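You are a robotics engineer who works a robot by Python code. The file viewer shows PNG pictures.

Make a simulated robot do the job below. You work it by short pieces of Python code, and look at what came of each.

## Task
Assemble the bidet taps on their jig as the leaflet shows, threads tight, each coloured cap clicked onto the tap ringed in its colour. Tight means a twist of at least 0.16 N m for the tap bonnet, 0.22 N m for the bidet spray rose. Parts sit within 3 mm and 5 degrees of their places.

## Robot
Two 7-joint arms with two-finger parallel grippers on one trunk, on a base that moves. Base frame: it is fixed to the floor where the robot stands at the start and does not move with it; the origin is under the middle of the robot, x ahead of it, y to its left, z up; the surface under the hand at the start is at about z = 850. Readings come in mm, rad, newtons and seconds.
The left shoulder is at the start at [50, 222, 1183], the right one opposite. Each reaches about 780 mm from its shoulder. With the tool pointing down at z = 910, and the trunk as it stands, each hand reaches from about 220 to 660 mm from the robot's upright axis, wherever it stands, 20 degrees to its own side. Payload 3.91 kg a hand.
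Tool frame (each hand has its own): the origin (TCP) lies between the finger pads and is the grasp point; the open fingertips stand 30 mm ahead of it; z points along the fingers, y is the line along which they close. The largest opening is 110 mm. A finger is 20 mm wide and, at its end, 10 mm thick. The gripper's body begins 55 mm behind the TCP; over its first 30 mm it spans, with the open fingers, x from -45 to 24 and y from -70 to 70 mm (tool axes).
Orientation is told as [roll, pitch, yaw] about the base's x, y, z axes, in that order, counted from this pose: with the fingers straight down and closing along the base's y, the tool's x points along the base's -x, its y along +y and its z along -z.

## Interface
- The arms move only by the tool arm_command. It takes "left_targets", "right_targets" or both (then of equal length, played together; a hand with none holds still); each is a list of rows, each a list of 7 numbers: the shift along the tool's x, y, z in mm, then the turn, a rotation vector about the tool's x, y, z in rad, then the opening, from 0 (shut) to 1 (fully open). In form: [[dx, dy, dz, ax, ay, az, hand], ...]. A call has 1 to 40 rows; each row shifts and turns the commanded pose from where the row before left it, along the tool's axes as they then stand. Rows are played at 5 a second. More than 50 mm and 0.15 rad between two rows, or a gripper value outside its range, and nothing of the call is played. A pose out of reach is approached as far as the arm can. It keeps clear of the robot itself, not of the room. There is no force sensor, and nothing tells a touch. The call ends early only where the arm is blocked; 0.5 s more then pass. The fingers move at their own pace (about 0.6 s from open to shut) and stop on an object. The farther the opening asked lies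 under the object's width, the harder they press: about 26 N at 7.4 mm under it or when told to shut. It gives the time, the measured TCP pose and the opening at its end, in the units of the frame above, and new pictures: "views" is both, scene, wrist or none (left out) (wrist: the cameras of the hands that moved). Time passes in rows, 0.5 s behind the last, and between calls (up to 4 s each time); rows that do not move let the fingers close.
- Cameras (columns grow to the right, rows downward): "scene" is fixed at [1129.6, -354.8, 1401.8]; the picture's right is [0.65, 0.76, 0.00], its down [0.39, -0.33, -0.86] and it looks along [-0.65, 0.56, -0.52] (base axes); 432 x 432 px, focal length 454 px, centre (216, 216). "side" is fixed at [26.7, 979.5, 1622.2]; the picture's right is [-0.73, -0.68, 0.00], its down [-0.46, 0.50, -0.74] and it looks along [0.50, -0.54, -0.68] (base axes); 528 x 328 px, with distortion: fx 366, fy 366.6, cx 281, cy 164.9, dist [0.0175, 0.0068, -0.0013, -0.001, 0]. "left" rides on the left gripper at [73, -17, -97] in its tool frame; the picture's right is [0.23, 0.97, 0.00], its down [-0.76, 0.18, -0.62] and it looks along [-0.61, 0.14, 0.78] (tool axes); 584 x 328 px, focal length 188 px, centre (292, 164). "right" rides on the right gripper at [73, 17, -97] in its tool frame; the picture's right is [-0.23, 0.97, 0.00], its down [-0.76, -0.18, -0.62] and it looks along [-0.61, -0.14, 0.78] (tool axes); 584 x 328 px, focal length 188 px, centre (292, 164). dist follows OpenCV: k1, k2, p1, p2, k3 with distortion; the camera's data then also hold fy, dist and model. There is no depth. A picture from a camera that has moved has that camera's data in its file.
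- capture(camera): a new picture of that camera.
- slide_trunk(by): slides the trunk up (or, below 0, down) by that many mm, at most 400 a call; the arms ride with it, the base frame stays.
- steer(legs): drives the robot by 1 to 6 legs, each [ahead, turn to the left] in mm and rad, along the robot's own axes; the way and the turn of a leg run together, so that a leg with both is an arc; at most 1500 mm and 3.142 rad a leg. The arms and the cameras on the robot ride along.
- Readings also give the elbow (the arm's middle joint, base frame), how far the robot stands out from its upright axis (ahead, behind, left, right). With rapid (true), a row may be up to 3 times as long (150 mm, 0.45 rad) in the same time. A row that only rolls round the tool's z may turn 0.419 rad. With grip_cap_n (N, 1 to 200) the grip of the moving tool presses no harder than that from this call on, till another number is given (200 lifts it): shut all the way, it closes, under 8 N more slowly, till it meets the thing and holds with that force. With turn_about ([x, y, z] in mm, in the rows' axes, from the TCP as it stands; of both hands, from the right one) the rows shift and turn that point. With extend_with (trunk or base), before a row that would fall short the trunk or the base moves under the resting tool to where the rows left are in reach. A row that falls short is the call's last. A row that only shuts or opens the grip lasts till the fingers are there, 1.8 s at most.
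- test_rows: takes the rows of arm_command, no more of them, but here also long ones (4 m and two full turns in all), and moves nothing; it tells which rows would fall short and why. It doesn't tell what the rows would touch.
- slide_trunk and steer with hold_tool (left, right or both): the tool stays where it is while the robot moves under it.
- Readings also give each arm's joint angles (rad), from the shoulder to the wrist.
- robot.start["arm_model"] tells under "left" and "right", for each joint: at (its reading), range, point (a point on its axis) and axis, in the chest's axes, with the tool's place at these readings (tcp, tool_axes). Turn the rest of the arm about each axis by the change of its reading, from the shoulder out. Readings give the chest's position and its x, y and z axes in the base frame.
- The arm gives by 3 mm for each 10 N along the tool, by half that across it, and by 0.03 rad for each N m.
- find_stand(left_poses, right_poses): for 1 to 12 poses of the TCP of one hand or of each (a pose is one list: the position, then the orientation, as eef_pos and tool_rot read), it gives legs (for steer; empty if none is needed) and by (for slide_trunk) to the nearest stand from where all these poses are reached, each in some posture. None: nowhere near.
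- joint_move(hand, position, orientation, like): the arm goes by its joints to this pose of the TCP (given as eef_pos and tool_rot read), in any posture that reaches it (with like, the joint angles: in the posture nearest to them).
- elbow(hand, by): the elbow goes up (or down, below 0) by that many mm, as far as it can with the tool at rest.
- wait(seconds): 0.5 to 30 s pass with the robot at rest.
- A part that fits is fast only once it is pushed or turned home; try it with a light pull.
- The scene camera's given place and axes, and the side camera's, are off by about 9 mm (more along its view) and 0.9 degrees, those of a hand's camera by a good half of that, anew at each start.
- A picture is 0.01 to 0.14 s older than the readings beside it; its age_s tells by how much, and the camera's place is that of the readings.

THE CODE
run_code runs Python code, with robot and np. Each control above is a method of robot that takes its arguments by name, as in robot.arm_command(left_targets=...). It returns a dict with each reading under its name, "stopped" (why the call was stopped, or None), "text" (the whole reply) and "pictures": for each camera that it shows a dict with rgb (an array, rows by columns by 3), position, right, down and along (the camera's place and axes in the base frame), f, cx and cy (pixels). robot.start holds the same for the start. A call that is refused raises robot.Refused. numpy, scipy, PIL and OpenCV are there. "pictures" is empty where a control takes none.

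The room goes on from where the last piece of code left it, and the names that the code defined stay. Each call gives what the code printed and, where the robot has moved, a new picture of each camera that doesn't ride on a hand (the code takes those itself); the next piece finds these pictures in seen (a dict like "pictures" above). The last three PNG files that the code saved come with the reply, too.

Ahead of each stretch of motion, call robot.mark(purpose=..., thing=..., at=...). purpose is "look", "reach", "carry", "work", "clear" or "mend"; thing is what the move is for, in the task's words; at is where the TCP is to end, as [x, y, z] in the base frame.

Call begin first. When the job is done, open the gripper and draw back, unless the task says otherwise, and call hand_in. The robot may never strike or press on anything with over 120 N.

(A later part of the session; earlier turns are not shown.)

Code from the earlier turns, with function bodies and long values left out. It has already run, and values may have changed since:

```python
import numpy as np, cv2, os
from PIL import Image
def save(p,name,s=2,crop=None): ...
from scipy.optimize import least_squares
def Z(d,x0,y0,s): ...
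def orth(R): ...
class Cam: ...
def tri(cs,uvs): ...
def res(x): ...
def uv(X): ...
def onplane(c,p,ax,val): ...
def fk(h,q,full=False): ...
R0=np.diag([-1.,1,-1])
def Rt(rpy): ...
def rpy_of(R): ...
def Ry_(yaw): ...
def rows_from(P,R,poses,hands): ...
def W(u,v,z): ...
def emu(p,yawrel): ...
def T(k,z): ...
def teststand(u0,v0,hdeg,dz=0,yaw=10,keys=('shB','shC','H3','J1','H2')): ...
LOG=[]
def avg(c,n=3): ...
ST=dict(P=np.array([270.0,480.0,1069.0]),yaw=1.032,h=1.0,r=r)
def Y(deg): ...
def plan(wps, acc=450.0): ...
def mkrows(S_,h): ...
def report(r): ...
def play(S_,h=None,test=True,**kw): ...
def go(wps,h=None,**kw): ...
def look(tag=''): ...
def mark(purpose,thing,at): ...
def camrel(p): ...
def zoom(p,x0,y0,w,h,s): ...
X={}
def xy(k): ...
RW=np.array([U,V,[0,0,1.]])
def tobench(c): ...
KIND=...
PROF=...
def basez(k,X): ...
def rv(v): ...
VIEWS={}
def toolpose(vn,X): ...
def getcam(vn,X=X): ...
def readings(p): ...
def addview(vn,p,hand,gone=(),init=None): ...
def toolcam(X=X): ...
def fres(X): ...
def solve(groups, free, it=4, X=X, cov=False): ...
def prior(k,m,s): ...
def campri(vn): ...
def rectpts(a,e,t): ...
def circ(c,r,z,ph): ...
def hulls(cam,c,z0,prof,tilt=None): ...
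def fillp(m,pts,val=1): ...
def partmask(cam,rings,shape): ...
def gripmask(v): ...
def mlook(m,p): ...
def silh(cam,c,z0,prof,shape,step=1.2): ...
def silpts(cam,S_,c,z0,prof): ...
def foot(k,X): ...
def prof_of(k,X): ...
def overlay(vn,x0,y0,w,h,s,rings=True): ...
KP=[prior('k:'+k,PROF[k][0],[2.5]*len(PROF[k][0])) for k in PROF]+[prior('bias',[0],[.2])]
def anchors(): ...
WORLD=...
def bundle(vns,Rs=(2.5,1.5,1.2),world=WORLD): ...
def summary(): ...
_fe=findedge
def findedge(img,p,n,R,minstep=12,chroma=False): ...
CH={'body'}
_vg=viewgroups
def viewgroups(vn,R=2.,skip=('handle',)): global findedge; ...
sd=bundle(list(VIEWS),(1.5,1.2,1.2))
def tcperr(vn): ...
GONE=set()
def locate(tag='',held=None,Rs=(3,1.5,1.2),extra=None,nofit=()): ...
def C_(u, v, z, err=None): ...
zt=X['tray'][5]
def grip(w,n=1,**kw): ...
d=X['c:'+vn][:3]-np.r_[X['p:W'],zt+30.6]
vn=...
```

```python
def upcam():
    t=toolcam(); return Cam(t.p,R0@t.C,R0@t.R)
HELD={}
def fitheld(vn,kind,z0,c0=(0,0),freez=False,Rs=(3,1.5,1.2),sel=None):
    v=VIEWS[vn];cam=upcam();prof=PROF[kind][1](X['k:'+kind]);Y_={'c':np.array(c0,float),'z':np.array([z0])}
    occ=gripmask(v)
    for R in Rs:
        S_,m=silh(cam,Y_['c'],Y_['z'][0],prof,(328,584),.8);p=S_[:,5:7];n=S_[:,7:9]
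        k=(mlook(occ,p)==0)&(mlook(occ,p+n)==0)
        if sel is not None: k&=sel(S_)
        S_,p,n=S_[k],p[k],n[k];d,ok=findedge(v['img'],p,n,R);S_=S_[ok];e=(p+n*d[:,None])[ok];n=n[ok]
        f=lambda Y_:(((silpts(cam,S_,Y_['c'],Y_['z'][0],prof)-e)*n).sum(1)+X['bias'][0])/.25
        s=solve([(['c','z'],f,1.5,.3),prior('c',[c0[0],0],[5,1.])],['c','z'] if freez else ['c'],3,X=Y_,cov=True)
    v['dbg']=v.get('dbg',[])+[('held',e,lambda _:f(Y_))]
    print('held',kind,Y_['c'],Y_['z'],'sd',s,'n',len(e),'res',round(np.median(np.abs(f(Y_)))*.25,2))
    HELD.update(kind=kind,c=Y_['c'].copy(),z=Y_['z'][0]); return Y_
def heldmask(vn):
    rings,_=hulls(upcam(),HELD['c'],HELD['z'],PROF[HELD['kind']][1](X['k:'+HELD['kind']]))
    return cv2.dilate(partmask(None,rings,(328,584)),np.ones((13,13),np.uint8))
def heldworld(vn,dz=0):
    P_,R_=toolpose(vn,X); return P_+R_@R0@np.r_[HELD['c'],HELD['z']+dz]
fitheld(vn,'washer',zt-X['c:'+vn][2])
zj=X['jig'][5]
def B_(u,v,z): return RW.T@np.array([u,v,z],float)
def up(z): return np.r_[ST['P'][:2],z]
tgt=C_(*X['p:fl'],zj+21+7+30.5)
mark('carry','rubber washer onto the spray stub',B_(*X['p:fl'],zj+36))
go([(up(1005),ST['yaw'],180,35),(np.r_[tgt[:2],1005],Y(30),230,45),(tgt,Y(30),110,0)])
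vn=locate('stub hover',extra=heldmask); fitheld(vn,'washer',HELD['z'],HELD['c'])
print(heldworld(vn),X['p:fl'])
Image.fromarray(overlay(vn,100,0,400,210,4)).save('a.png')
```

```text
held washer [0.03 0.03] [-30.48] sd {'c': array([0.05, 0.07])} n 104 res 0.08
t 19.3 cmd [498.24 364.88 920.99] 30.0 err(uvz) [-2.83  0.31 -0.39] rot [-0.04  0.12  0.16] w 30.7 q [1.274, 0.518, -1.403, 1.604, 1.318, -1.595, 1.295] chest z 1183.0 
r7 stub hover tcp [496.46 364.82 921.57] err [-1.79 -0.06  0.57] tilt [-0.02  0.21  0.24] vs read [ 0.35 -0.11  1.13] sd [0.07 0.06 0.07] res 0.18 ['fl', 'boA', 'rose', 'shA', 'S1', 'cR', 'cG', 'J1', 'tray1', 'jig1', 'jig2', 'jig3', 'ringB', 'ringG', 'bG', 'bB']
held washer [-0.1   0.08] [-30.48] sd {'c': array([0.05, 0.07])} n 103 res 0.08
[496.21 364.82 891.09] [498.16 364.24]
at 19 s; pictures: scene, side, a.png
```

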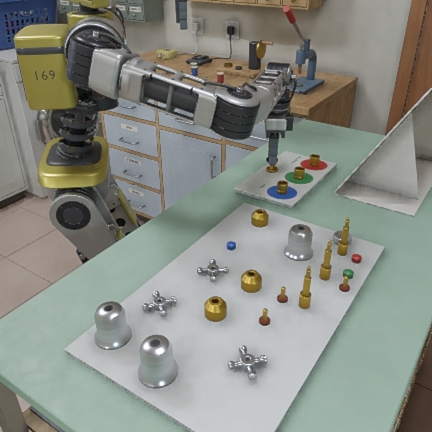

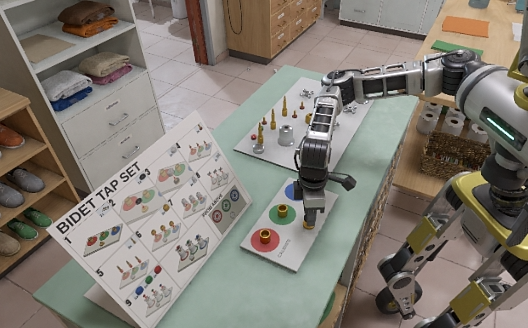

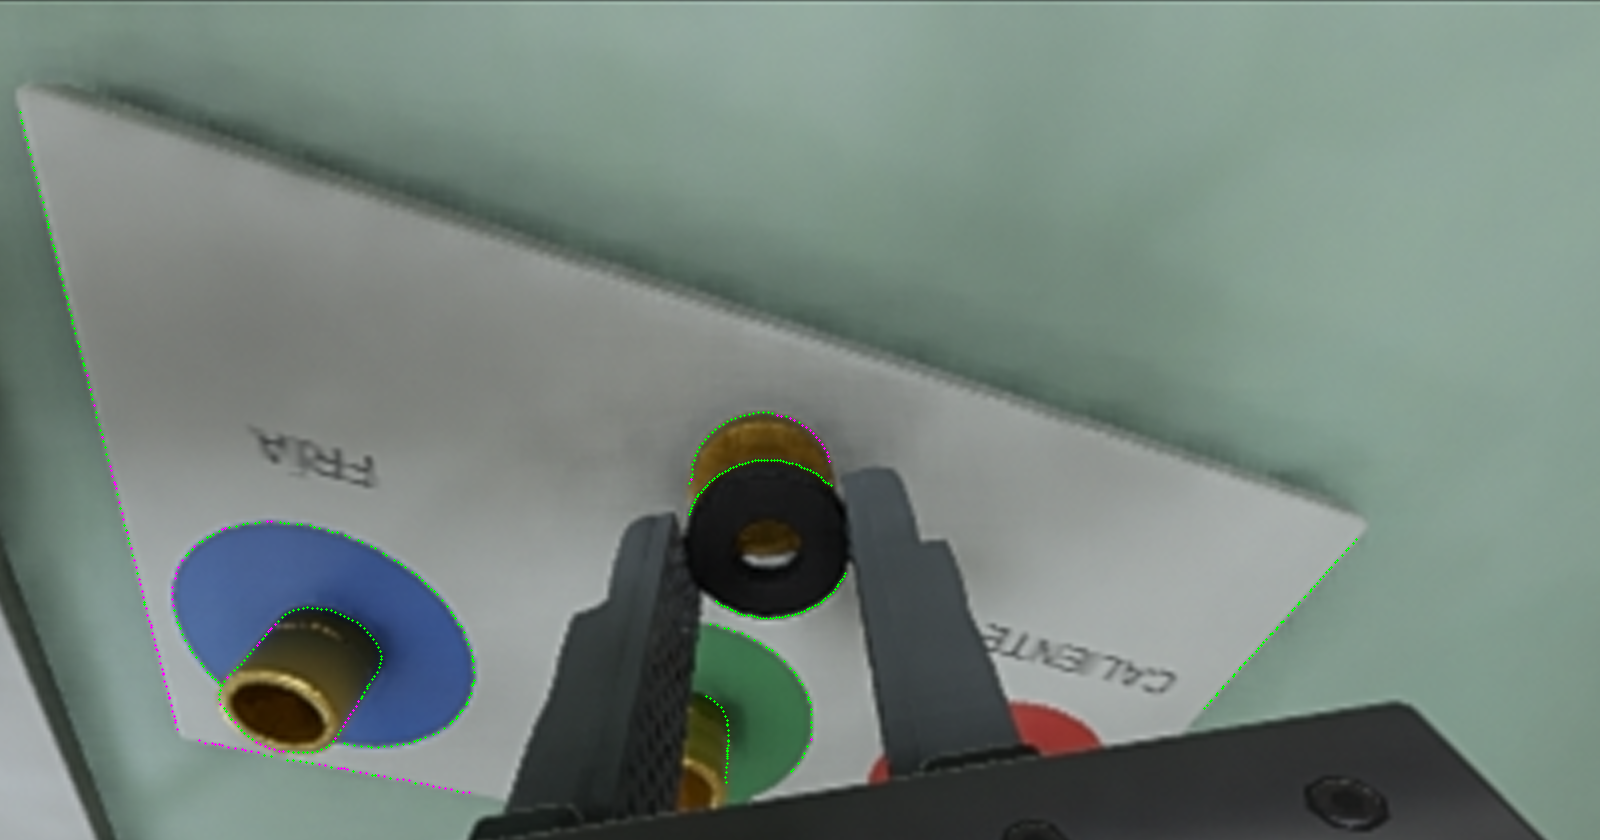

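```python
BV=['scene','side','left','r0','r1','r2','r3','r4','r6','r7']
sd=bundle(BV,(1.5,1.2));summary()
for v_ in BV[3:]: print(v_,*tcperr(v_),X['c:'+v_][:3]-VIEWS[v_]['meas'][:3])
zt=X['tray'][5];zj=X['jig'][5]
fitheld('r7','washer',zt-X['c:r6'][2]);ST['err']=tcperr('r7')[0]
print(heldworld('r7'),X['p:fl'])
def rect(vn,c,z,half=20,s=12):
    cam=getcam(vn);g=(np.arange(2*half*s)+.5)/s-half
    P_=np.stack([c[0]-g[:,None]+0*g[None],c[1]-g[None]+0*g[:,None],np.full((len(g),len(g)),z)],-1)
    q=cam.proj(P_).astype(np.float32)-.5
    return cv2.remap(VIEWS[vn]['p']['rgb'],q[...,0],q[...,1],cv2.INTER_CUBIC)
def rr(vn,c,z,rs,half=20,s=10,gain=1.):
    im=np.clip(rect(vn,c,z,half,s)*gain,0,255).astype(np.uint8)
    for r_ in rs:
        for a in np.linspace(0,2*np.pi,36,endpoint=False): cv2.circle(im,(int(round(half*s-.5+r_*s*np.cos(a))),int(round(half*s-.5+r_*s*np.sin(a)))),1,(0,255,255),-1)
    return im
Image.fromarray(np.hstack([rr('r4',X['p:W'],zt+5,[6.5,15.7],gain=2.5),rr('r7',X['p:bB'],zj+X['k:body'][3],[10.5,13.3]),rr('r2',X['p:bB'],zj+X['k:body'][3],[10.5,13.3]),rr('r1',X['p:fl'],zj+X['k:stub'][3],[5.4])])).save('a.png')
```

```text
he [ 71.09  16.74 -97.54] [-0.16 -0.09  0.09] [ 9.6  29.91  0.92] [0.37 0.15 0.76] [0.03 0.04 0.05]
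tray [ 521.49  850.74 -355.12  183.8     0.    857.75]; jig [467.45 624.8  225.28 502.03  -0.   863.85]; ringr [36.69]; ringB [575.72 268.8 ]; ringG [576.07 363.85]; ringR [576.46 458.92]; bias [-0.18]; p:W [ 796.84 -145.  ]; p:J1 [828.23  13.66]; p:J2 [749.42 -73.17]; p:J3 [ 749.4  -137.44]; p:S1 [785.95 114.83]; p:S2 [786.25  24.78]; p:S3 [786.61 -65.44]; p:boA [594.97 123.9 ]; p:boB [686.33 -71.99]; p:boC [ 672.52 -166.08]; p:shA [713.22  69.57]; p:shB [ 565.93 -295.78]; p:shC [ 669.65 -310.14]; p:cB [593.2    9.16]; p:cR [817.74 105.9 ]; p:cG [820.71  51.61]; p:rose [770.59 154.36]; p:bB [575.82 268.78]; p:bG [576.08 363.78]; p:bR [576.34 458.46]; p:fl [498.08 364.11]; k:washer [15.88  4.96  6.  ]; k:jumper [ 9.65  4.69  3.93 26.75]; k:spindle [ 9.73 25.64  5.87 61.    3.67 75.43  2.54 82.36]; k:bonnet [18.68 19.44 11.91 28.47  6.  ]; k:shroud [29.61 23.67 23.   23.17 22.62 19.3  56.85  6.  ]; k:cap [9.39 9.56 5.   9.5 ]; k:rose [18.88 14.27 14.   14.5 ]; k:body [13.05  8.89 13.3  25.34  9.5 ]; k:stub [16.07  5.87  5.62 20.47]; 
r0 [-0.14 -0.19  1.02] [ 0.02 -0.02  0.01] [-0.63  0.21  0.61]
r1 [-1.09 -0.77  1.19] [ 0.04 -0.03  0.04] [-0.04 -0.47  0.34]
r2 [ 1.14 -1.34  3.31] [-0.23  0.12  0.12] [-0.01  0.   -0.35]
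r3 [-0.04 -2.52 -1.01] [-0.02  0.13  0.  ] [ 0.    0.24 -0.4 ]
r4 [-0.75 -1.04  1.32] [-0.1   0.12  0.01] [ 0.4   0.08 -0.64]
r6 [-0.34 -0.59  1.19] [-0.06  0.11 -0.03] [ 0.04 -0.04 -0.33]
r7 [-1.84 -0.06  0.47] [-0.    0.18  0.2 ] [ 0.29 -0.11  1.03]
held washer [-0.16  0.09] [-30.36] sd {'c': array([0.05, 0.07])} n 103 res 0.07
[496.13 364.82 891.1 ] [498.08 364.11]
at 19 s; pictures: a.png
```

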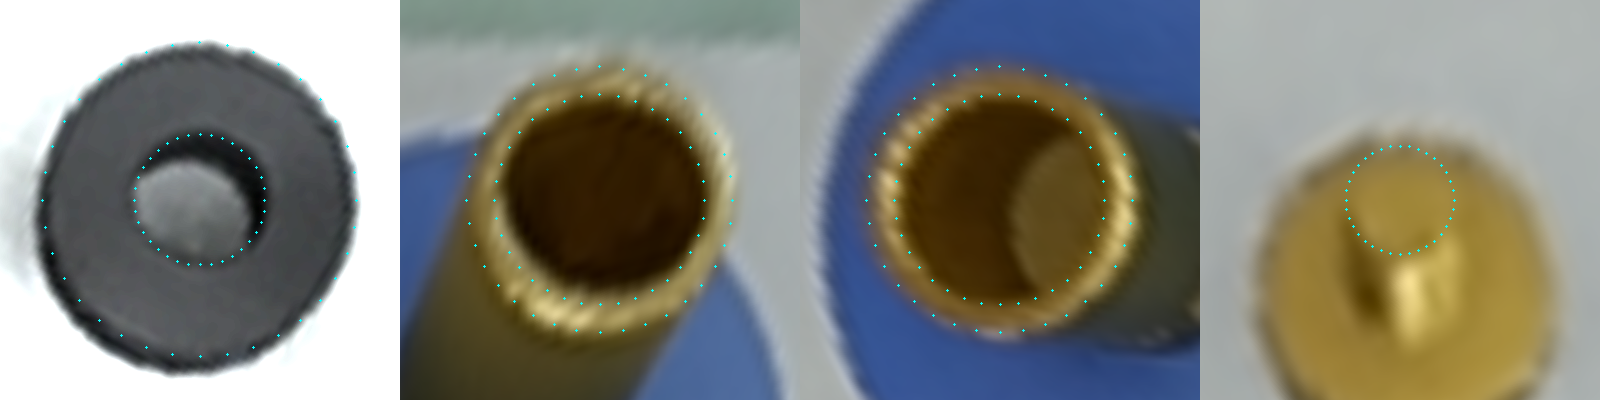

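```python
def shift(d,v=30,yaw=None,h=None,**kw): return go([(ST['P']+RW.T@np.array(d,float),ST['yaw'] if yaw is None else yaw,v,0)],h,**kw)
def meas(tag='',refit=True,**kw):
    vn=locate(tag,extra=heldmask,**kw)
    if refit: fitheld(vn,HELD['kind'],HELD['z'],HELD['c'],Rs=(1.5,1.2))
    return heldworld(vn)
tg=np.r_[X['p:fl'],zj+21.5]
shift(tg-heldworld('r7'))
hw=meas('stub near'); print('off',hw-tg)
if np.hypot(*(hw-tg)[:2])<0.7:
    tg[2]=zj+5.9+0.5
    shift(tg-hw,v=30)
    hw=meas('stub down',nofit=('fl',)); print('off',hw-tg)
save(LOG[-1],'a.png',4,(200,60,400,200))
```

```text
t 20.0 cmd [500.19 364.17 915.24] 30.0 err(uvz) [-1.03 -1.16  0.16] rot [-0.    0.16  0.16] w 30.7 q [1.265, 0.52, -1.407, 1.593, 1.309, -1.583, 1.283] chest z 1183.0 
r8 stub near tcp [499.48 364.33 915.71] err [-0.72  0.16  0.47] tilt [0.03 0.19 0.26] vs read [0.15 0.67 0.31] sd [0.06 0.05 0.07] res 0.12 ['fl', 'boA', 'rose', 'shA', 'S1', 'cR', 'cG', 'J1', 'tray1', 'jig1', 'jig2', 'jig3', 'ringB', 'ringG', 'bG', 'bB']
held washer [-0.14  0.12] [-30.36] sd {'c': array([0.05, 0.07])} n 103 res 0.07
off [ 1.11  0.28 -0.  ]
at 20 s; pictures: scene, side, a.png
```

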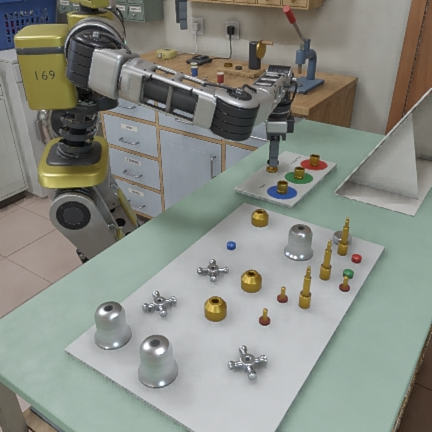

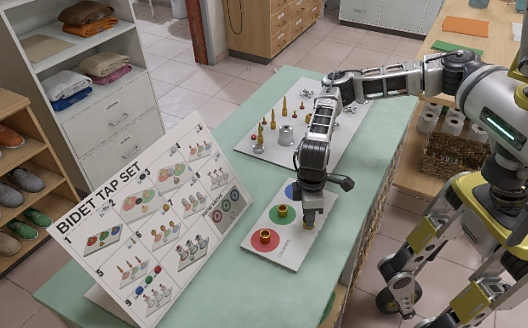

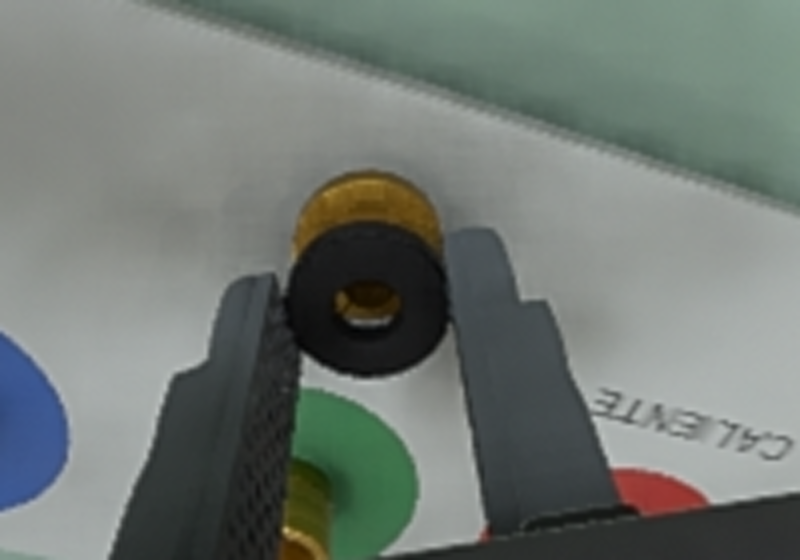

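```python
def rel(d): return ST['P']+RW.T@np.array(d,float)
d=np.r_[X['p:fl'],zj+6.4]-hw
go([(rel([d[0],d[1],-.5]),ST['yaw'],10,.5),(rel(d),ST['yaw'],25,0)])
hw=meas('stub down',nofit=('fl',)); print('off',hw-np.r_[X['p:fl'],zj+5.9])
save(LOG[-1],'a.png',4,(200,60,400,200))
```

```text
t 21.1 cmd [499.09 363.89 900.14] 30.0 err(uvz) [-2.39 -0.41  0.36] rot [-0.    0.16  0.16] w 30.7 q [1.241, 0.517, -1.417, 1.585, 1.288, -1.56, 1.283] chest z 1183.0 
r9 stub down tcp [497.76 364.16 901.83] err [-1.33  0.26  1.69] tilt [0.01 0.21 0.2 ] vs read [0.18 0.41 0.63] sd [0.07 0.06 0.07] res 0.13 ['boA', 'rose', 'shA', 'S1', 'cR', 'cG', 'J1', 'tray1', 'jig1', 'jig2', 'jig3', 'ringB', 'ringG', 'bG', 'bB']
held washer [0.09 0.13] [-30.36] sd {'c': array([0.05, 0.09])} n 98 res 0.13
off [-0.43  0.21  1.72]
at 21 s; pictures: scene, side, a.png
```

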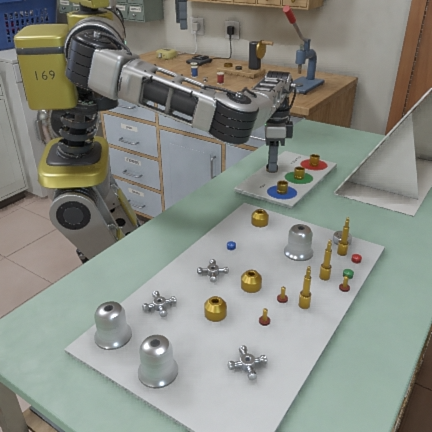

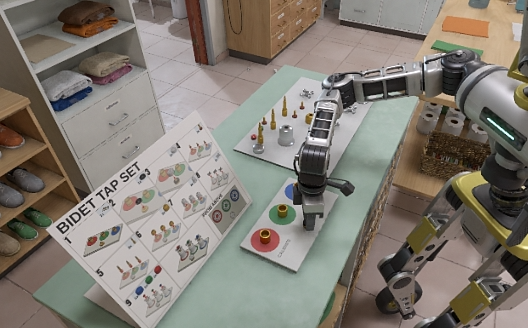

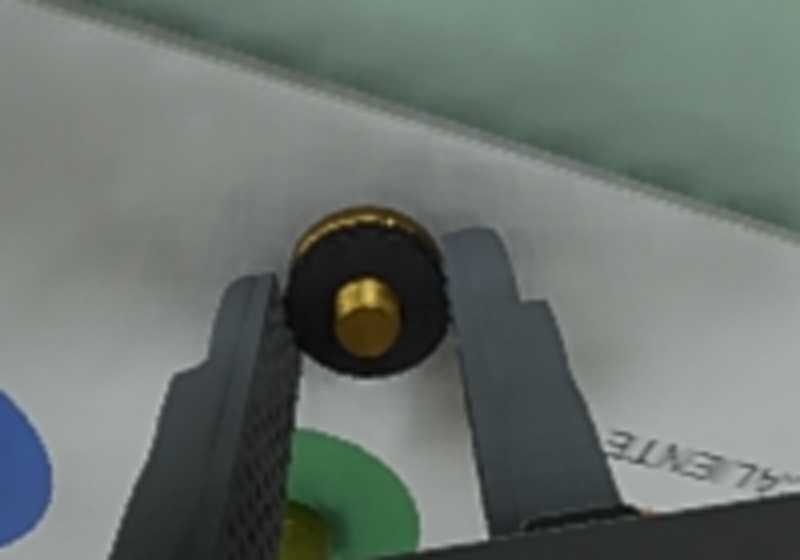

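```python
shift([.3,-.2,-1.7],15)
hw=meas('stub seat',nofit=('fl',)); print('off',hw-np.r_[X['p:fl'],zj+5.9])
mark('clear','rubber washer',B_(*X['p:fl'],zj+40))
grip(52)
E0=np.array([-.5,-.5,.9])
def approach(k,yaw,ztcp,w,ztravel=1005,c=None,slow=8):
    t=C_(*(X['p:'+k] if c is None else c),ztcp,E0)
    return go([(up(max(ztravel,ST['P'][2]+1)),ST['yaw'],200,40),(np.r_[t[:2],ztravel],Y(yaw),230,min(40,ztravel-ztcp-20)),(t+[0,0,slow],Y(yaw),130,0),(t,Y(yaw),25,0)],w/110)
mark('reach','bidet spray rose',B_(*X['p:rose'],zt+32))
approach('rose',111,zt+30+22,52)
vn=locate('rose hover'); print(X['c:'+vn][:2]-X['p:rose'])
Image.fromarray(overlay(vn,100,0,400,210,4)).save('a.png')
```

```text
t 21.5 cmd [499.39 363.69 898.44] 30.0 err(uvz) [-2.83  0.76  0.76] rot [-0.    0.16  0.16] w 30.7 q [1.239, 0.517, -1.419, 1.585, 1.286, -1.557, 1.281] chest z 1183.0 
r10 stub seat tcp [497.75 364.16 900.71] err [-1.64  0.46  2.27] tilt [0.03 0.22 0.22] vs read [0.88 0.15 0.7 ] sd [0.08 0.06 0.07] res 0.14 ['boA', 'rose', 'shA', 'S1', 'cR', 'cG', 'J1', 'tray1', 'jig1', 'jig2', 'jig3', 'ringB', 'ringG', 'bG', 'bB']
held washer [-0.09  0.14] [-30.36] sd {'c': array([0.05, 0.09])} n 94 res 0.12
off [-0.6   0.13  0.6 ]
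t 22.1 cmd [499.39 363.69 898.44] 30.0 err(uvz) [-2.15 -0.88  0.96] rot [-0.    0.16  0.16] w 52.3 q [1.236, 0.52, -1.419, 1.587, 1.283, -1.555, 1.279] chest z 1182.9 
t 27.1 cmd [771.09 154.86 908.85] 111.0 err(uvz) [-1.45 -3.12  0.65] rot [-0.12  0.26 -0.16] w 52.3 q [1.246, 0.949, -1.312, 1.035, 1.415, -1.47, -1.105] chest z 1188.1 
r11 rose hover tcp [770.99 153.07 909.9 ] err [-0.11 -1.78  1.05] tilt [-0.05  0.19 -0.07] vs read [ 0.81  0.87 -0.14] sd [0.02 0.04 0.07] res 0.24 ['S1', 'cR', 'shA', 'rose', 'boA', 'tray0', 'tray1', 'tray3', 'jig0']
[ 0.39 -1.28]
at 27 s; pictures: scene, side, a.png
```

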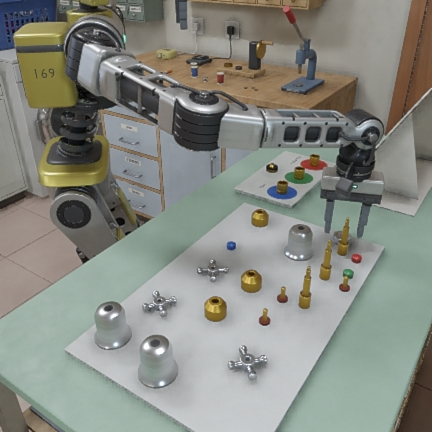

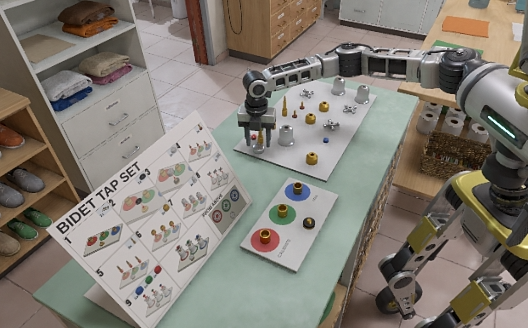

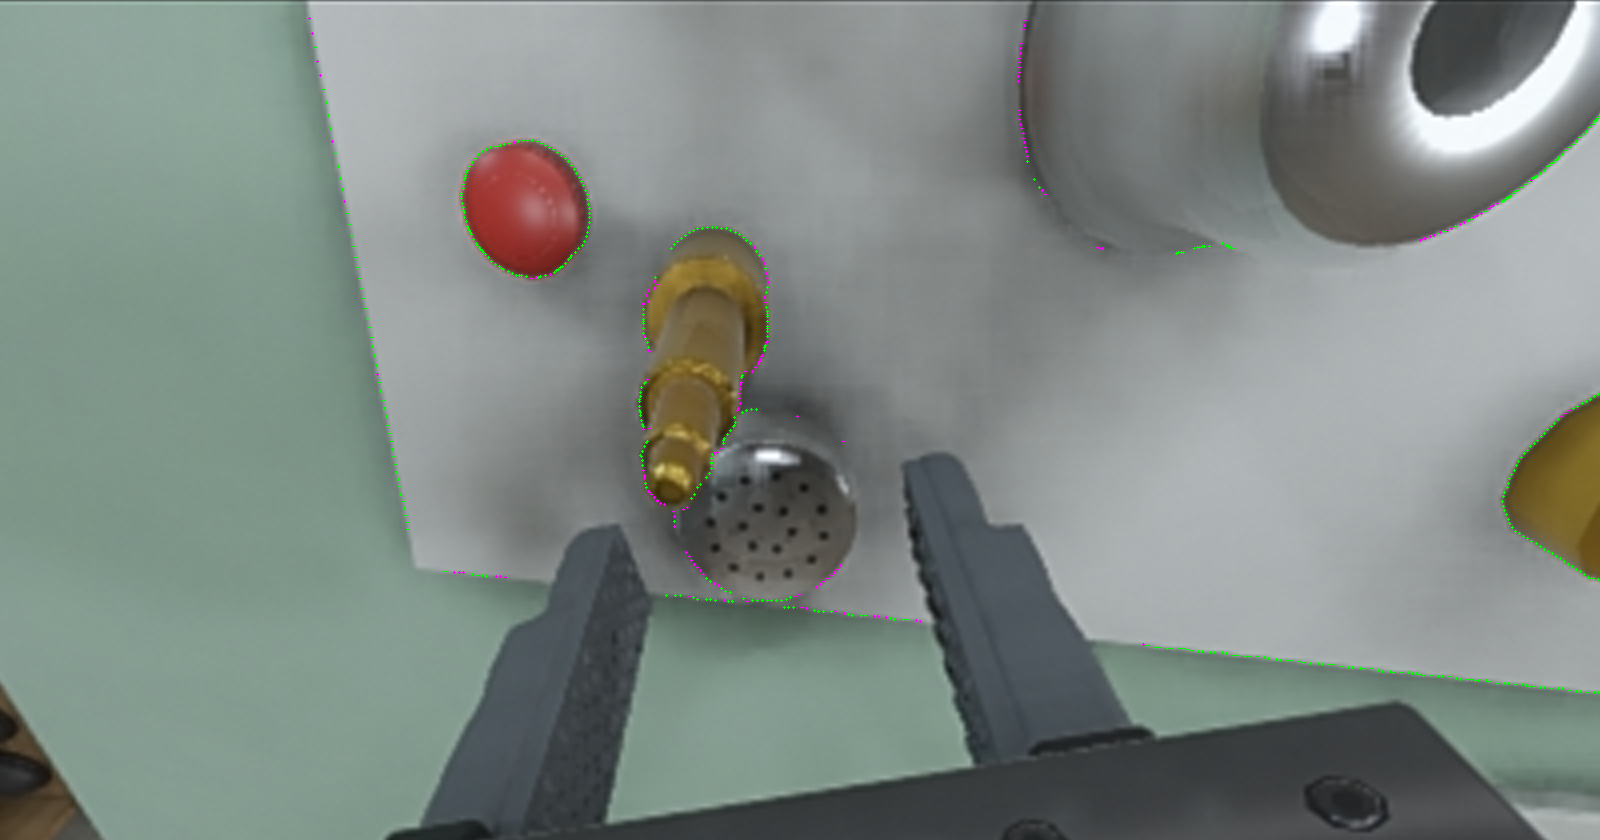

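```python
BV+=['r11']; VIEWS['r11']['nofit']={'shA','rose'}
sd=bundle(BV,(1.5,1.2));summary();zt=X['tray'][5];zj=X['jig'][5]
print('r11',*tcperr('r11'),X['c:r11'][:3]-VIEWS['r11']['meas'][:3])
def holes(vn,cpx,rad):
    g=VIEWS[vn]['img'].mean(2);d=cv2.GaussianBlur(g,(0,0),2.2)-cv2.GaussianBlur(g,(0,0),.7);out=[]
    mx=cv2.dilate(d,np.ones((3,3),np.uint8))
    for y,x in zip(*np.where((d==mx)&(d>5))):
        if np.hypot(x+.5-cpx[0],y+.5-cpx[1])<rad:
            dx=.5*(d[y,x-1]-d[y,x+1])/(d[y,x-1]-2*d[y,x]+d[y,x+1]);dy=.5*(d[y-1,x]-d[y+1,x])/(d[y-1,x]-2*d[y,x]+d[y+1,x])
            out.append((x+.5+dx,y+.5+dy))
    return np.array(out)
def fitholes(Q,c0):
    def f(a):
        d=Q-a[:2];r_=np.hypot(*d.T);an=np.arctan2(d[:,1],d[:,0]);o=r_>(a[2]+a[3])/2
        st=np.where(o,np.pi/6,np.pi/3);a0=np.where(o,a[4],a[5])
        return np.r_[r_-np.where(o,a[3],a[2]),r_*((an-a0+st/2)%st-st/2)]
    best=min((least_squares(f,[*c0,5,11.5,a,b],loss='cauchy',f_scale=.2) for a in(0,.17,.35) for b in(0,.35,.7)),key=lambda s:s.cost)
    return best.x,np.median(np.abs(best.fun))
cam=getcam('r11');hp=holes('r11',(100+768/4,527/4),17);print(len(hp))
for z in(13,14.3,15.5): print(z,fitholes(cam.onz(hp,zt+z)[:,:2],X['p:rose']))
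Image.fromarray(np.hstack([rr('r11',X['p:rose'],zt+14.3,[18.9],24),rr('r2',X['p:rose'],zt+14.3,[18.9],24),rr('r0',X['p:rose'],zt+14.3,[18.9],24)])).save('a.png')
```

```text
he [ 71.14  16.68 -97.54] [-0.17 -0.07  0.1 ] [ 9.61 29.91  0.92] [0.3  0.14 0.7 ] [0.03 0.04 0.05]
tray [ 521.46  850.56 -355.07  183.52    0.    857.82]; jig [467.57 624.71 225.08 501.81  -0.   863.93]; ringr [36.69]; ringB [575.64 268.59]; ringG [576.   363.63]; ringR [576.39 458.68]; bias [-0.2]; p:W [ 796.64 -145.09]; p:J1 [828.07  13.56]; p:J2 [749.25 -73.27]; p:J3 [ 749.22 -137.53]; p:S1 [785.77 114.66]; p:S2 [786.07  24.66]; p:S3 [786.46 -65.53]; p:boA [594.81 123.78]; p:boB [686.17 -72.04]; p:boC [ 672.37 -166.09]; p:shA [713.07  69.41]; p:shB [ 565.81 -295.76]; p:shC [ 669.49 -310.13]; p:cB [593.12   9.02]; p:cR [817.51 105.92]; p:cG [820.54  51.52]; p:rose [770.46 154.2 ]; p:bB [575.74 268.56]; p:bG [576.02 363.57]; p:bR [576.26 458.25]; p:fl [498.04 363.87]; k:washer [15.88  5.02  6.  ]; k:jumper [ 9.66  4.71  3.94 26.78]; k:spindle [ 9.76 25.59  5.88 60.96  3.68 75.39  2.54 82.33]; k:bonnet [18.68 19.68 11.77 28.85  6.  ]; k:shroud [29.61 23.73 22.99 23.18 22.61 19.28 56.86  6.  ]; k:cap [9.41 9.57 5.   9.5 ]; k:rose [18.89 14.28 14.   14.5 ]; k:body [13.07  8.94 13.3  25.35  9.5 ]; k:stub [16.1   5.84  5.23 20.68]; 
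r11 [-0.31 -1.87  1.04] [-0.01  0.22 -0.04] [ 0.6   0.78 -0.14]
19
13 (array([770.4 , 155.9 ,   5.11,  11.74,  37.17,   1.04]), np.float64(0.055384026510367335))
14.3 (array([770.5 , 155.18,   5.06,  11.63,  -7.86,  -2.1 ]), np.float64(0.05485687973135711))
15.5 (array([770.59, 154.52,   5.02,  11.52,  -2.62,   3.14]), np.float64(0.054396527267109196))
at 27 s; pictures: a.png
```

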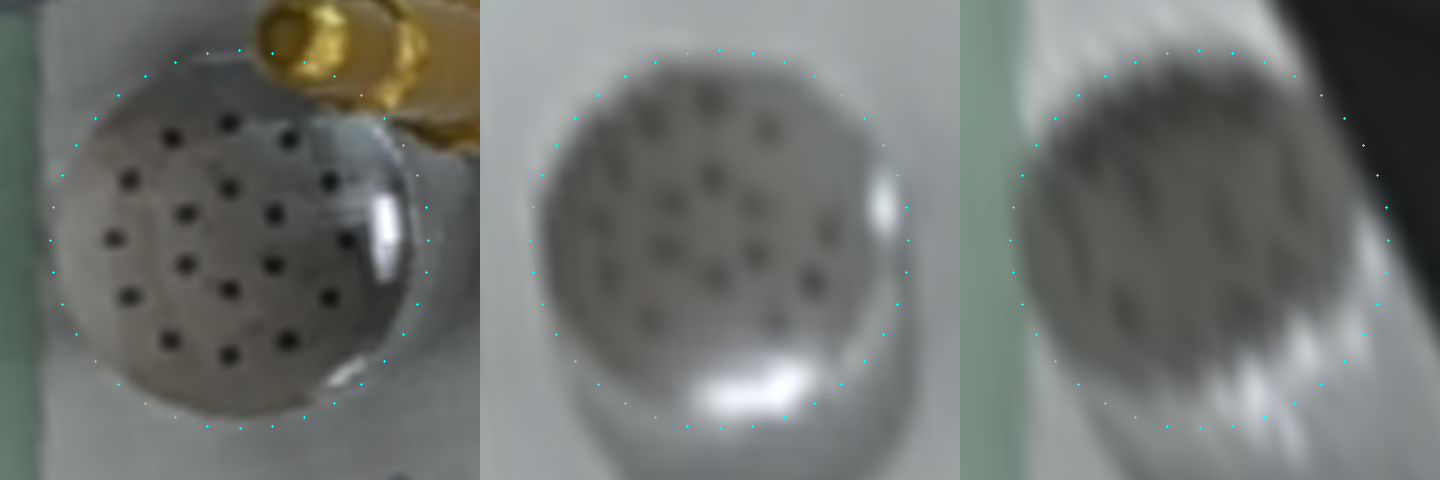

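```python
X['p:rose']=np.array([770.6,154.35]);X['k:rose']=np.array([18.5,13.5,14,15.9]);ZH=15.9
def pick(k,hz,cap,c=None):
    vn=ST['vn'];d=np.r_[X['p:'+k] if c is None else c,X['tray'][5]+30+hz]-X['c:'+vn][:3]
    go([(rel(d+[0,0,min(4,-d[2]/2)]),ST['yaw'],60,0),(rel(d),ST['yaw'],25,0)])
    grip(0,grip_cap_n=cap);GONE.add(k)
pick('rose',2.5,24)
vn=locate('rose gripped',nofit=('shA',))
def rosepose(vn):
    cam=upcam();z=HELD['z']+ZH;hp=holes(vn,cam.proj(np.array([0,0,z])),20)
    a,res_=fitholes(cam.onz(hp,z)[:,:2],(0,0));print('rose',len(hp),a[:4],'angle',round(np.degrees(a[5])%60,1),round(np.degrees(a[4])%30,1),'res',round(res_,2));HELD['c']=a[:2];return a
HELD.update(kind='rose',z=zt-X['c:'+vn][2],c=np.zeros(2));a0=rosepose(vn);print(heldworld(vn))
save(LOG[-1],'a.png',4,(200,60,400,200))
```

```text
t 27.9 cmd [770.91 156.22 889.28] 111.0 err(uvz) [-0.51 -1.37  0.62] rot [-0.12  0.26 -0.05] w 52.3 q [1.211, 0.927, -1.312, 1.0, 1.41, -1.431, -1.119] chest z 1188.1 
t 28.9 cmd [770.91 156.22 889.28] 111.0 err(uvz) [-0.44 -1.49  0.72] rot [-0.12  0.26 -0.05] w 36.7 q [1.211, 0.927, -1.312, 1.0, 1.41, -1.431, -1.119] chest z 1188.1 
r12 rose gripped tcp [771.09 154.47 890.45] err [ 0.18 -1.76  1.18] tilt [ 0.   0.3 -0. ] vs read [ 0.09  0.58 -0.08] sd [0.02 0.03 0.06] res 0.12 ['S1', 'cR', 'boA', 'tray0', 'tray1', 'tray3', 'jig0']
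rose 25 [-0.1   0.09  4.98 11.49] angle 9.1 8.8 res 0.05
[770.87 154.34 857.82]
at 29 s; pictures: scene, side, a.png
```

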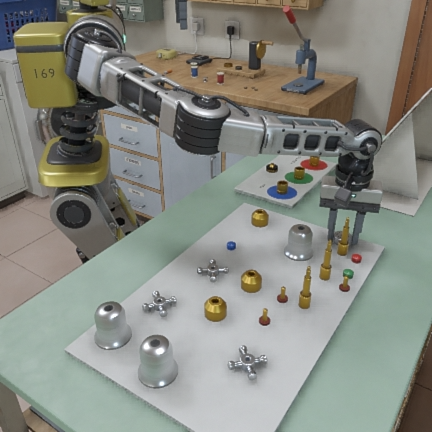

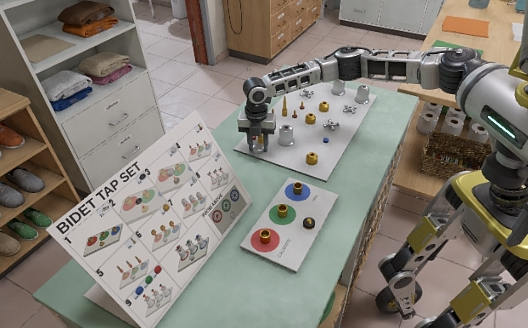

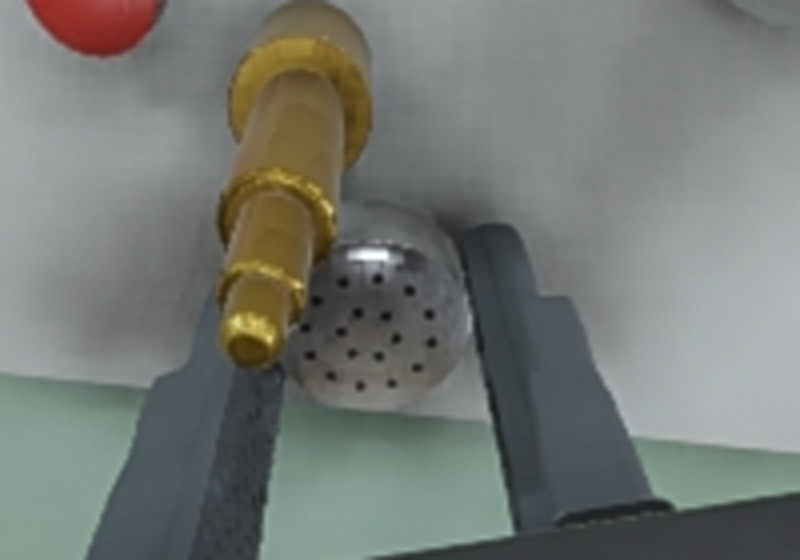

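```python
def carry(c,yaw,zfoot,ztravel=1005,slow=8,E=None,blend=40):
    o=(RW@Ry_(Y(yaw))@R0@np.r_[HELD['c'],HELD['z']])
    t=C_(*(np.r_[c,zfoot]-o),E0 if E is None else E)
    return go([(up(ztravel),ST['yaw'],180,blend),(np.r_[t[:2],ztravel],Y(yaw),230,max(1,min(40,ztravel-t[2]-20))),(t+[0,0,slow],Y(yaw),120,0),(t,Y(yaw),22,0)])
mark('carry','bidet spray rose onto the spray stub',B_(*X['p:fl'],zj+48))
carry(X['p:fl'],256,zj+24.5,ztravel=990,E=np.array([-1,0,.9]))
vn=locate('rose over stub',extra=heldmask,nofit=('fl','shA'));rosepose(vn);print(heldworld(vn)-np.r_[X['p:fl'],zj])
Image.fromarray(overlay(vn,50,0,500,210,3)).save('a.png')
```

```text
t 35.0 cmd [498.93 363.79 920.16] 256.0 err(uvz) [-0.83 -1.63  1.64] rot [-0.06  0.17 -0.08] w 36.7 q [1.33, 0.532, -1.489, 1.607, 1.363, -1.538, -2.634] chest z 1187.2 
r13 rose over stub tcp [498.09 362.03 920.56] err [-0.83 -1.77  0.39] tilt [-0.09  0.2  -0.13] vs read [-0.95 -0.6  -0.83] sd [0.05 0.05 0.08] res 0.14 ['S2', 'S3', 'tray1', 'jig0', 'jig1', 'ringB', 'ringG', 'bG', 'bB']
rose 28 [-0.1   0.09  4.97 11.45] angle 9.2 8.8 res 0.11
[ 0.04 -1.82 23.99]
at 35 s; pictures: scene, side, a.png
```

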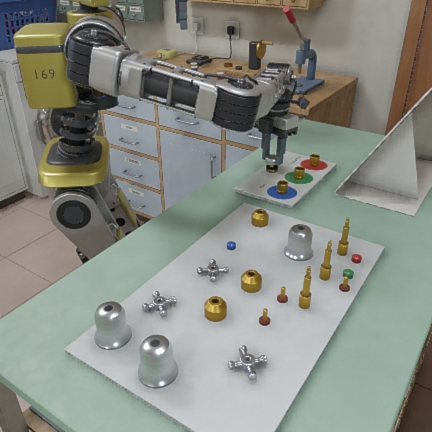

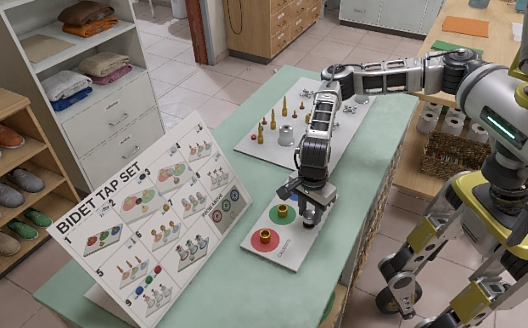

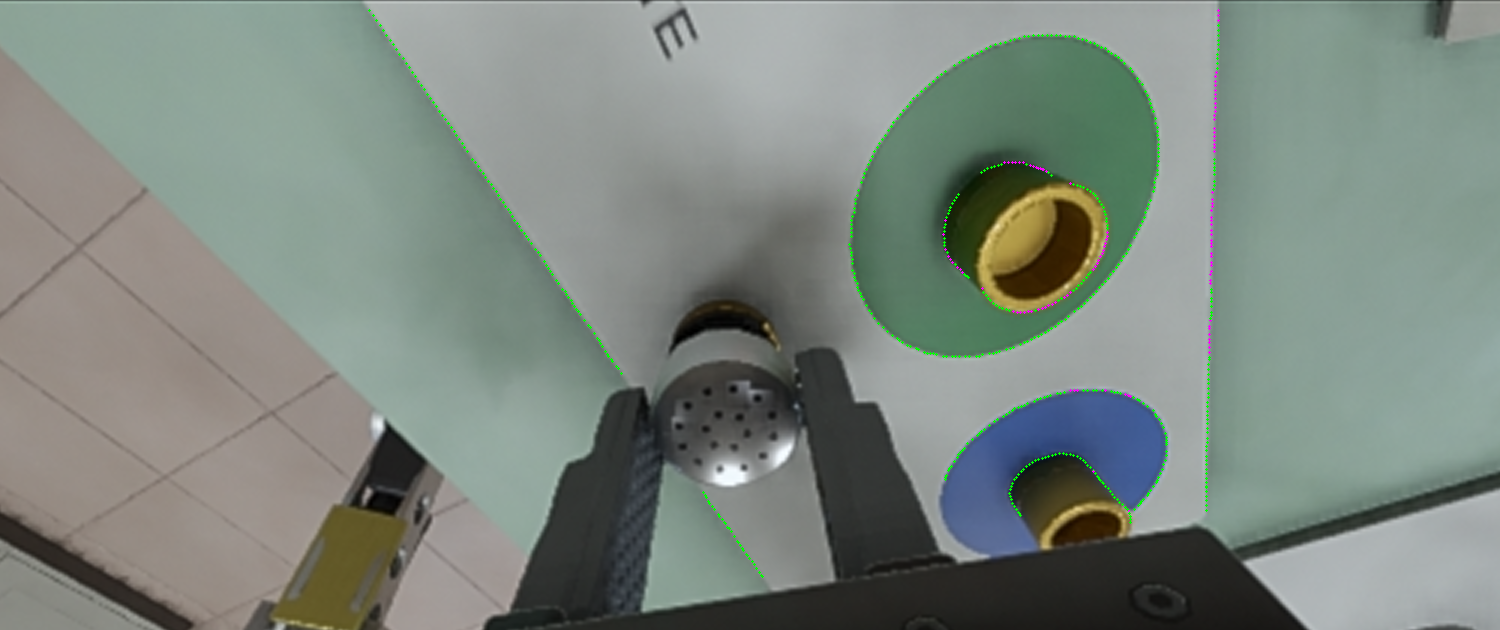

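```python
BV+=['r13']
WORLD=[k for k in WORLD if k not in('p:rose','k:rose')]
sd=bundle(BV,(1.5,1.2));summary();zt=X['tray'][5];zj=X['jig'][5]
print('r13',*tcperr('r13'),X['c:r13'][:3]-VIEWS['r13']['meas'][:3])
rosepose('r13');hw=heldworld('r13');d=np.r_[X['p:fl'],zj+20.8]-hw;print(d)
shift(d,15)
vn=locate('rose near',extra=heldmask,nofit=('fl','shA'));rosepose(vn);hw=heldworld(vn);print(hw-np.r_[X['p:fl'],zj])
Image.fromarray(np.hstack([rr('r13',X['p:bG'],zj+26,[10.5,13.3]),rr('r13',X['p:bG'],zj+6,[10.5]),rr('r13',X['p:bG'],zj+8,[10.5]),rr(vn,X['p:fl'],zj,[16.1],gain=1.6)])).save('a.png')
```

```text
he [ 70.96  16.69 -97.25] [-0.18 -0.09  0.11] [ 9.57 29.9   0.83] [0.27 0.14 0.66] [0.03 0.04 0.04]
tray [ 521.64  850.78 -355.12  183.54    0.    857.64]; jig [467.97 624.79 225.18 501.95  -0.   863.7 ]; ringr [36.72]; ringB [575.94 268.71]; ringG [576.29 363.64]; ringR [576.69 458.77]; bias [-0.21]; p:W [ 796.83 -145.14]; p:J1 [828.31  13.5 ]; p:J2 [749.46 -73.31]; p:J3 [ 749.41 -137.57]; p:S1 [786.01 114.64]; p:S2 [786.3   24.63]; p:S3 [786.67 -65.58]; p:boA [595.02 123.84]; p:boB [686.35 -72.03]; p:boC [ 672.52 -166.07]; p:shA [713.3   69.42]; p:shB [ 565.94 -295.77]; p:shC [ 669.62 -310.16]; p:cB [593.32   9.05]; p:cR [817.78 105.92]; p:cG [820.79  51.48]; p:bB [576.02 268.64]; p:bG [576.31 363.56]; p:bR [576.57 458.39]; p:fl [498.3  364.03]; k:washer [15.88  5.04  6.  ]; k:jumper [ 9.66  4.71  3.94 26.78]; k:spindle [ 9.76 25.63  5.88 60.97  3.69 75.41  2.54 82.34]; k:bonnet [18.7  19.68 11.77 28.86  6.  ]; k:shroud [29.63 23.73 23.01 23.2  22.61 19.27 56.9   6.  ]; k:cap [9.43 9.56 5.   9.5 ]; k:body [13.19  8.71 13.35 25.47  9.5 ]; k:stub [16.11  5.84  5.38 20.71]; 
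r13 [-0.46 -1.54  0.36] [-0.1   0.18 -0.13] [-0.58 -0.37 -0.86]
rose 28 [-0.09  0.1   4.96 11.42] angle 9.2 8.8 res 0.11
[-0.18  1.76 -3.39]
t 35.7 cmd [498.74 365.56 916.78] 256.0 err(uvz) [-0.95 -1.13  1.32] rot [-0.    0.17 -0.08] w 36.7 q [1.325, 0.525, -1.491, 1.599, 1.358, -1.531, -2.637] chest z 1187.2 
r14 rose near tcp [498.03 364.11 917.38] err [-0.71 -1.45  0.6 ] tilt [-0.05  0.13 -0.08] vs read [-0.08 -0.76 -0.87] sd [0.05 0.05 0.07] res 0.1 ['S2', 'S3', 'jig0', 'jig1', 'ringB', 'ringG', 'bG', 'bB']
rose 28 [-0.1   0.09  4.96 11.43] angle 9.2 8.8 res 0.11
[-0.23  0.13 21.05]
at 36 s; pictures: scene, side, a.png
```

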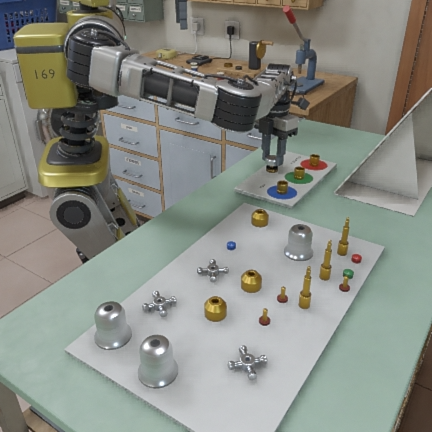

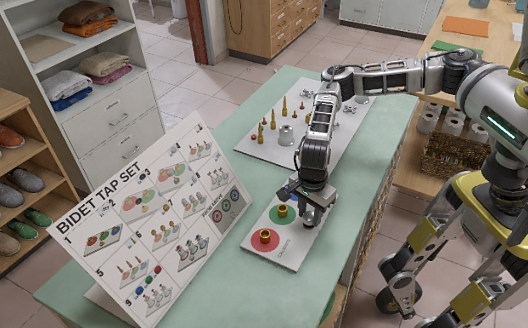

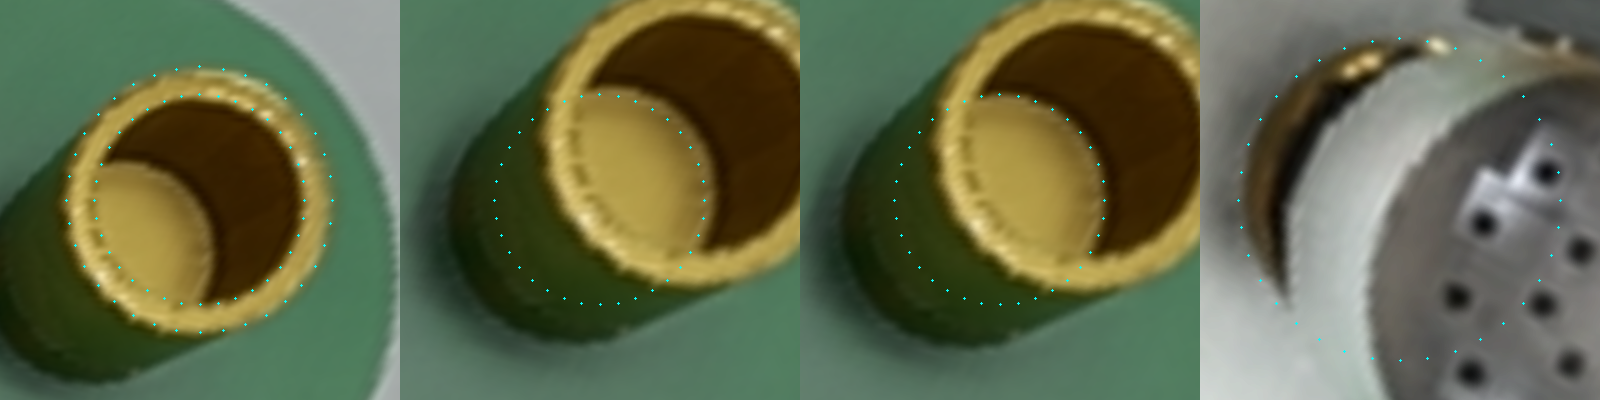

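```python
def rosecheck(tag):
    vn=locate(tag,extra=heldmask,nofit=('fl','shA'));a=rosepose(vn);hw=heldworld(vn);print('foot',hw-np.r_[X['p:fl'],zj]);return hw
shift([.15,-.1,-6],14)
hw=rosecheck('rose on')
```

```text
t 36.4 cmd [498.89 365.46 910.78] 256.0 err(uvz) [-1.14 -1.54  2.92] rot [-0.06  0.06  0.04] w 36.7 q [1.319, 0.524, -1.494, 1.592, 1.353, -1.525, -2.641] chest z 1187.2 
r15 rose on tcp [498.65 364.05 913.67] err [-0.24 -1.4   2.9 ] tilt [-0.14  0.09 -0.06] vs read [ 0.24 -0.05 -0.79] sd [0.05 0.05 0.07] res 0.1 ['S2', 'S3', 'jig0', 'jig1', 'ringB', 'ringG', 'bG', 'bB']
rose 27 [ 0.03  0.1   4.95 11.37] angle 9.4 9.3 res 0.1
foot [ 0.38 -0.11 17.34]
at 36 s; pictures: scene, side
```

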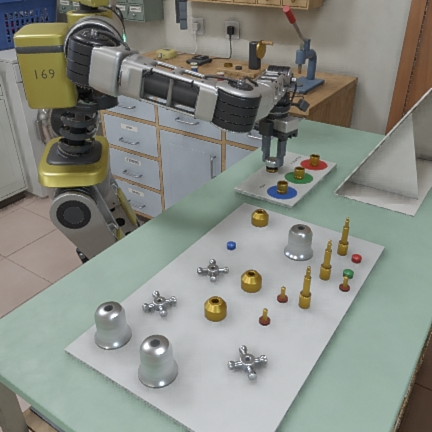

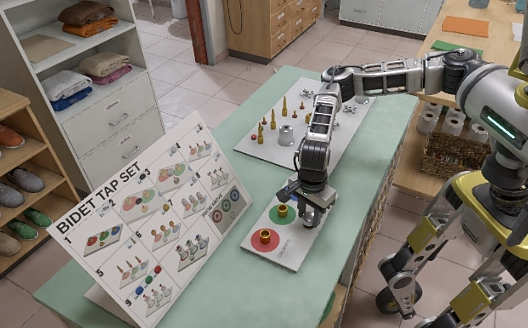

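```python
def turn(deg,dz=0.,step=0.148,dxy=(0,0),**kw):
    a=np.radians(deg);n=max(1,int(np.ceil(abs(a)/step+.8))) if abs(a)>step else 1
    w=np.ones(n)
    if n>2:w[0]=w[-1]=.6
    f=np.cumsum(w)/w.sum();d=RW.T@np.array([*dxy,dz])
    return play([np.r_[ST['P']+d*x,ST['yaw']-a*x] for x in f],**kw)
mark('work','screw on the bidet spray rose',B_(*X['p:fl'],zj+43.5))
turn(120,-.5)
hw=rosecheck('rose 120');print(ST['r']['right joints allow a turn about the tool\'s z of'] if 'right joints allow a turn about the tool\'s z of' in ST['r'] else '')
Image.fromarray(overlay(ST['vn'],50,0,500,210,3)).save('a.png')
```

```text
t 39.8 cmd [498.89 365.46 910.28] 136.0 err(uvz) [-0.61 -1.9   2.32] rot [-0.02  0.08  0.05] w 36.7 q [1.216, 0.513, -1.349, 1.593, 1.265, -1.616, -0.572] chest z 1184.9 
r16 rose 120 tcp [498.74 363.69 913.26] err [-0.15 -1.77  2.99] tilt [0.24 0.07 0.11] vs read [0.03 0.47 0.02] sd [0.05 0.05 0.07] res 0.11 ['jig0', 'jig1', 'jig3', 'ringG', 'ringR', 'bG', 'bR']
rose 26 [ 0.08  0.12  4.93 11.43] angle 9.7 9.4 res 0.06
foot [ 0.26 -0.24 16.93]
[3.84, -2.443]
at 40 s; pictures: scene, side, a.png
```

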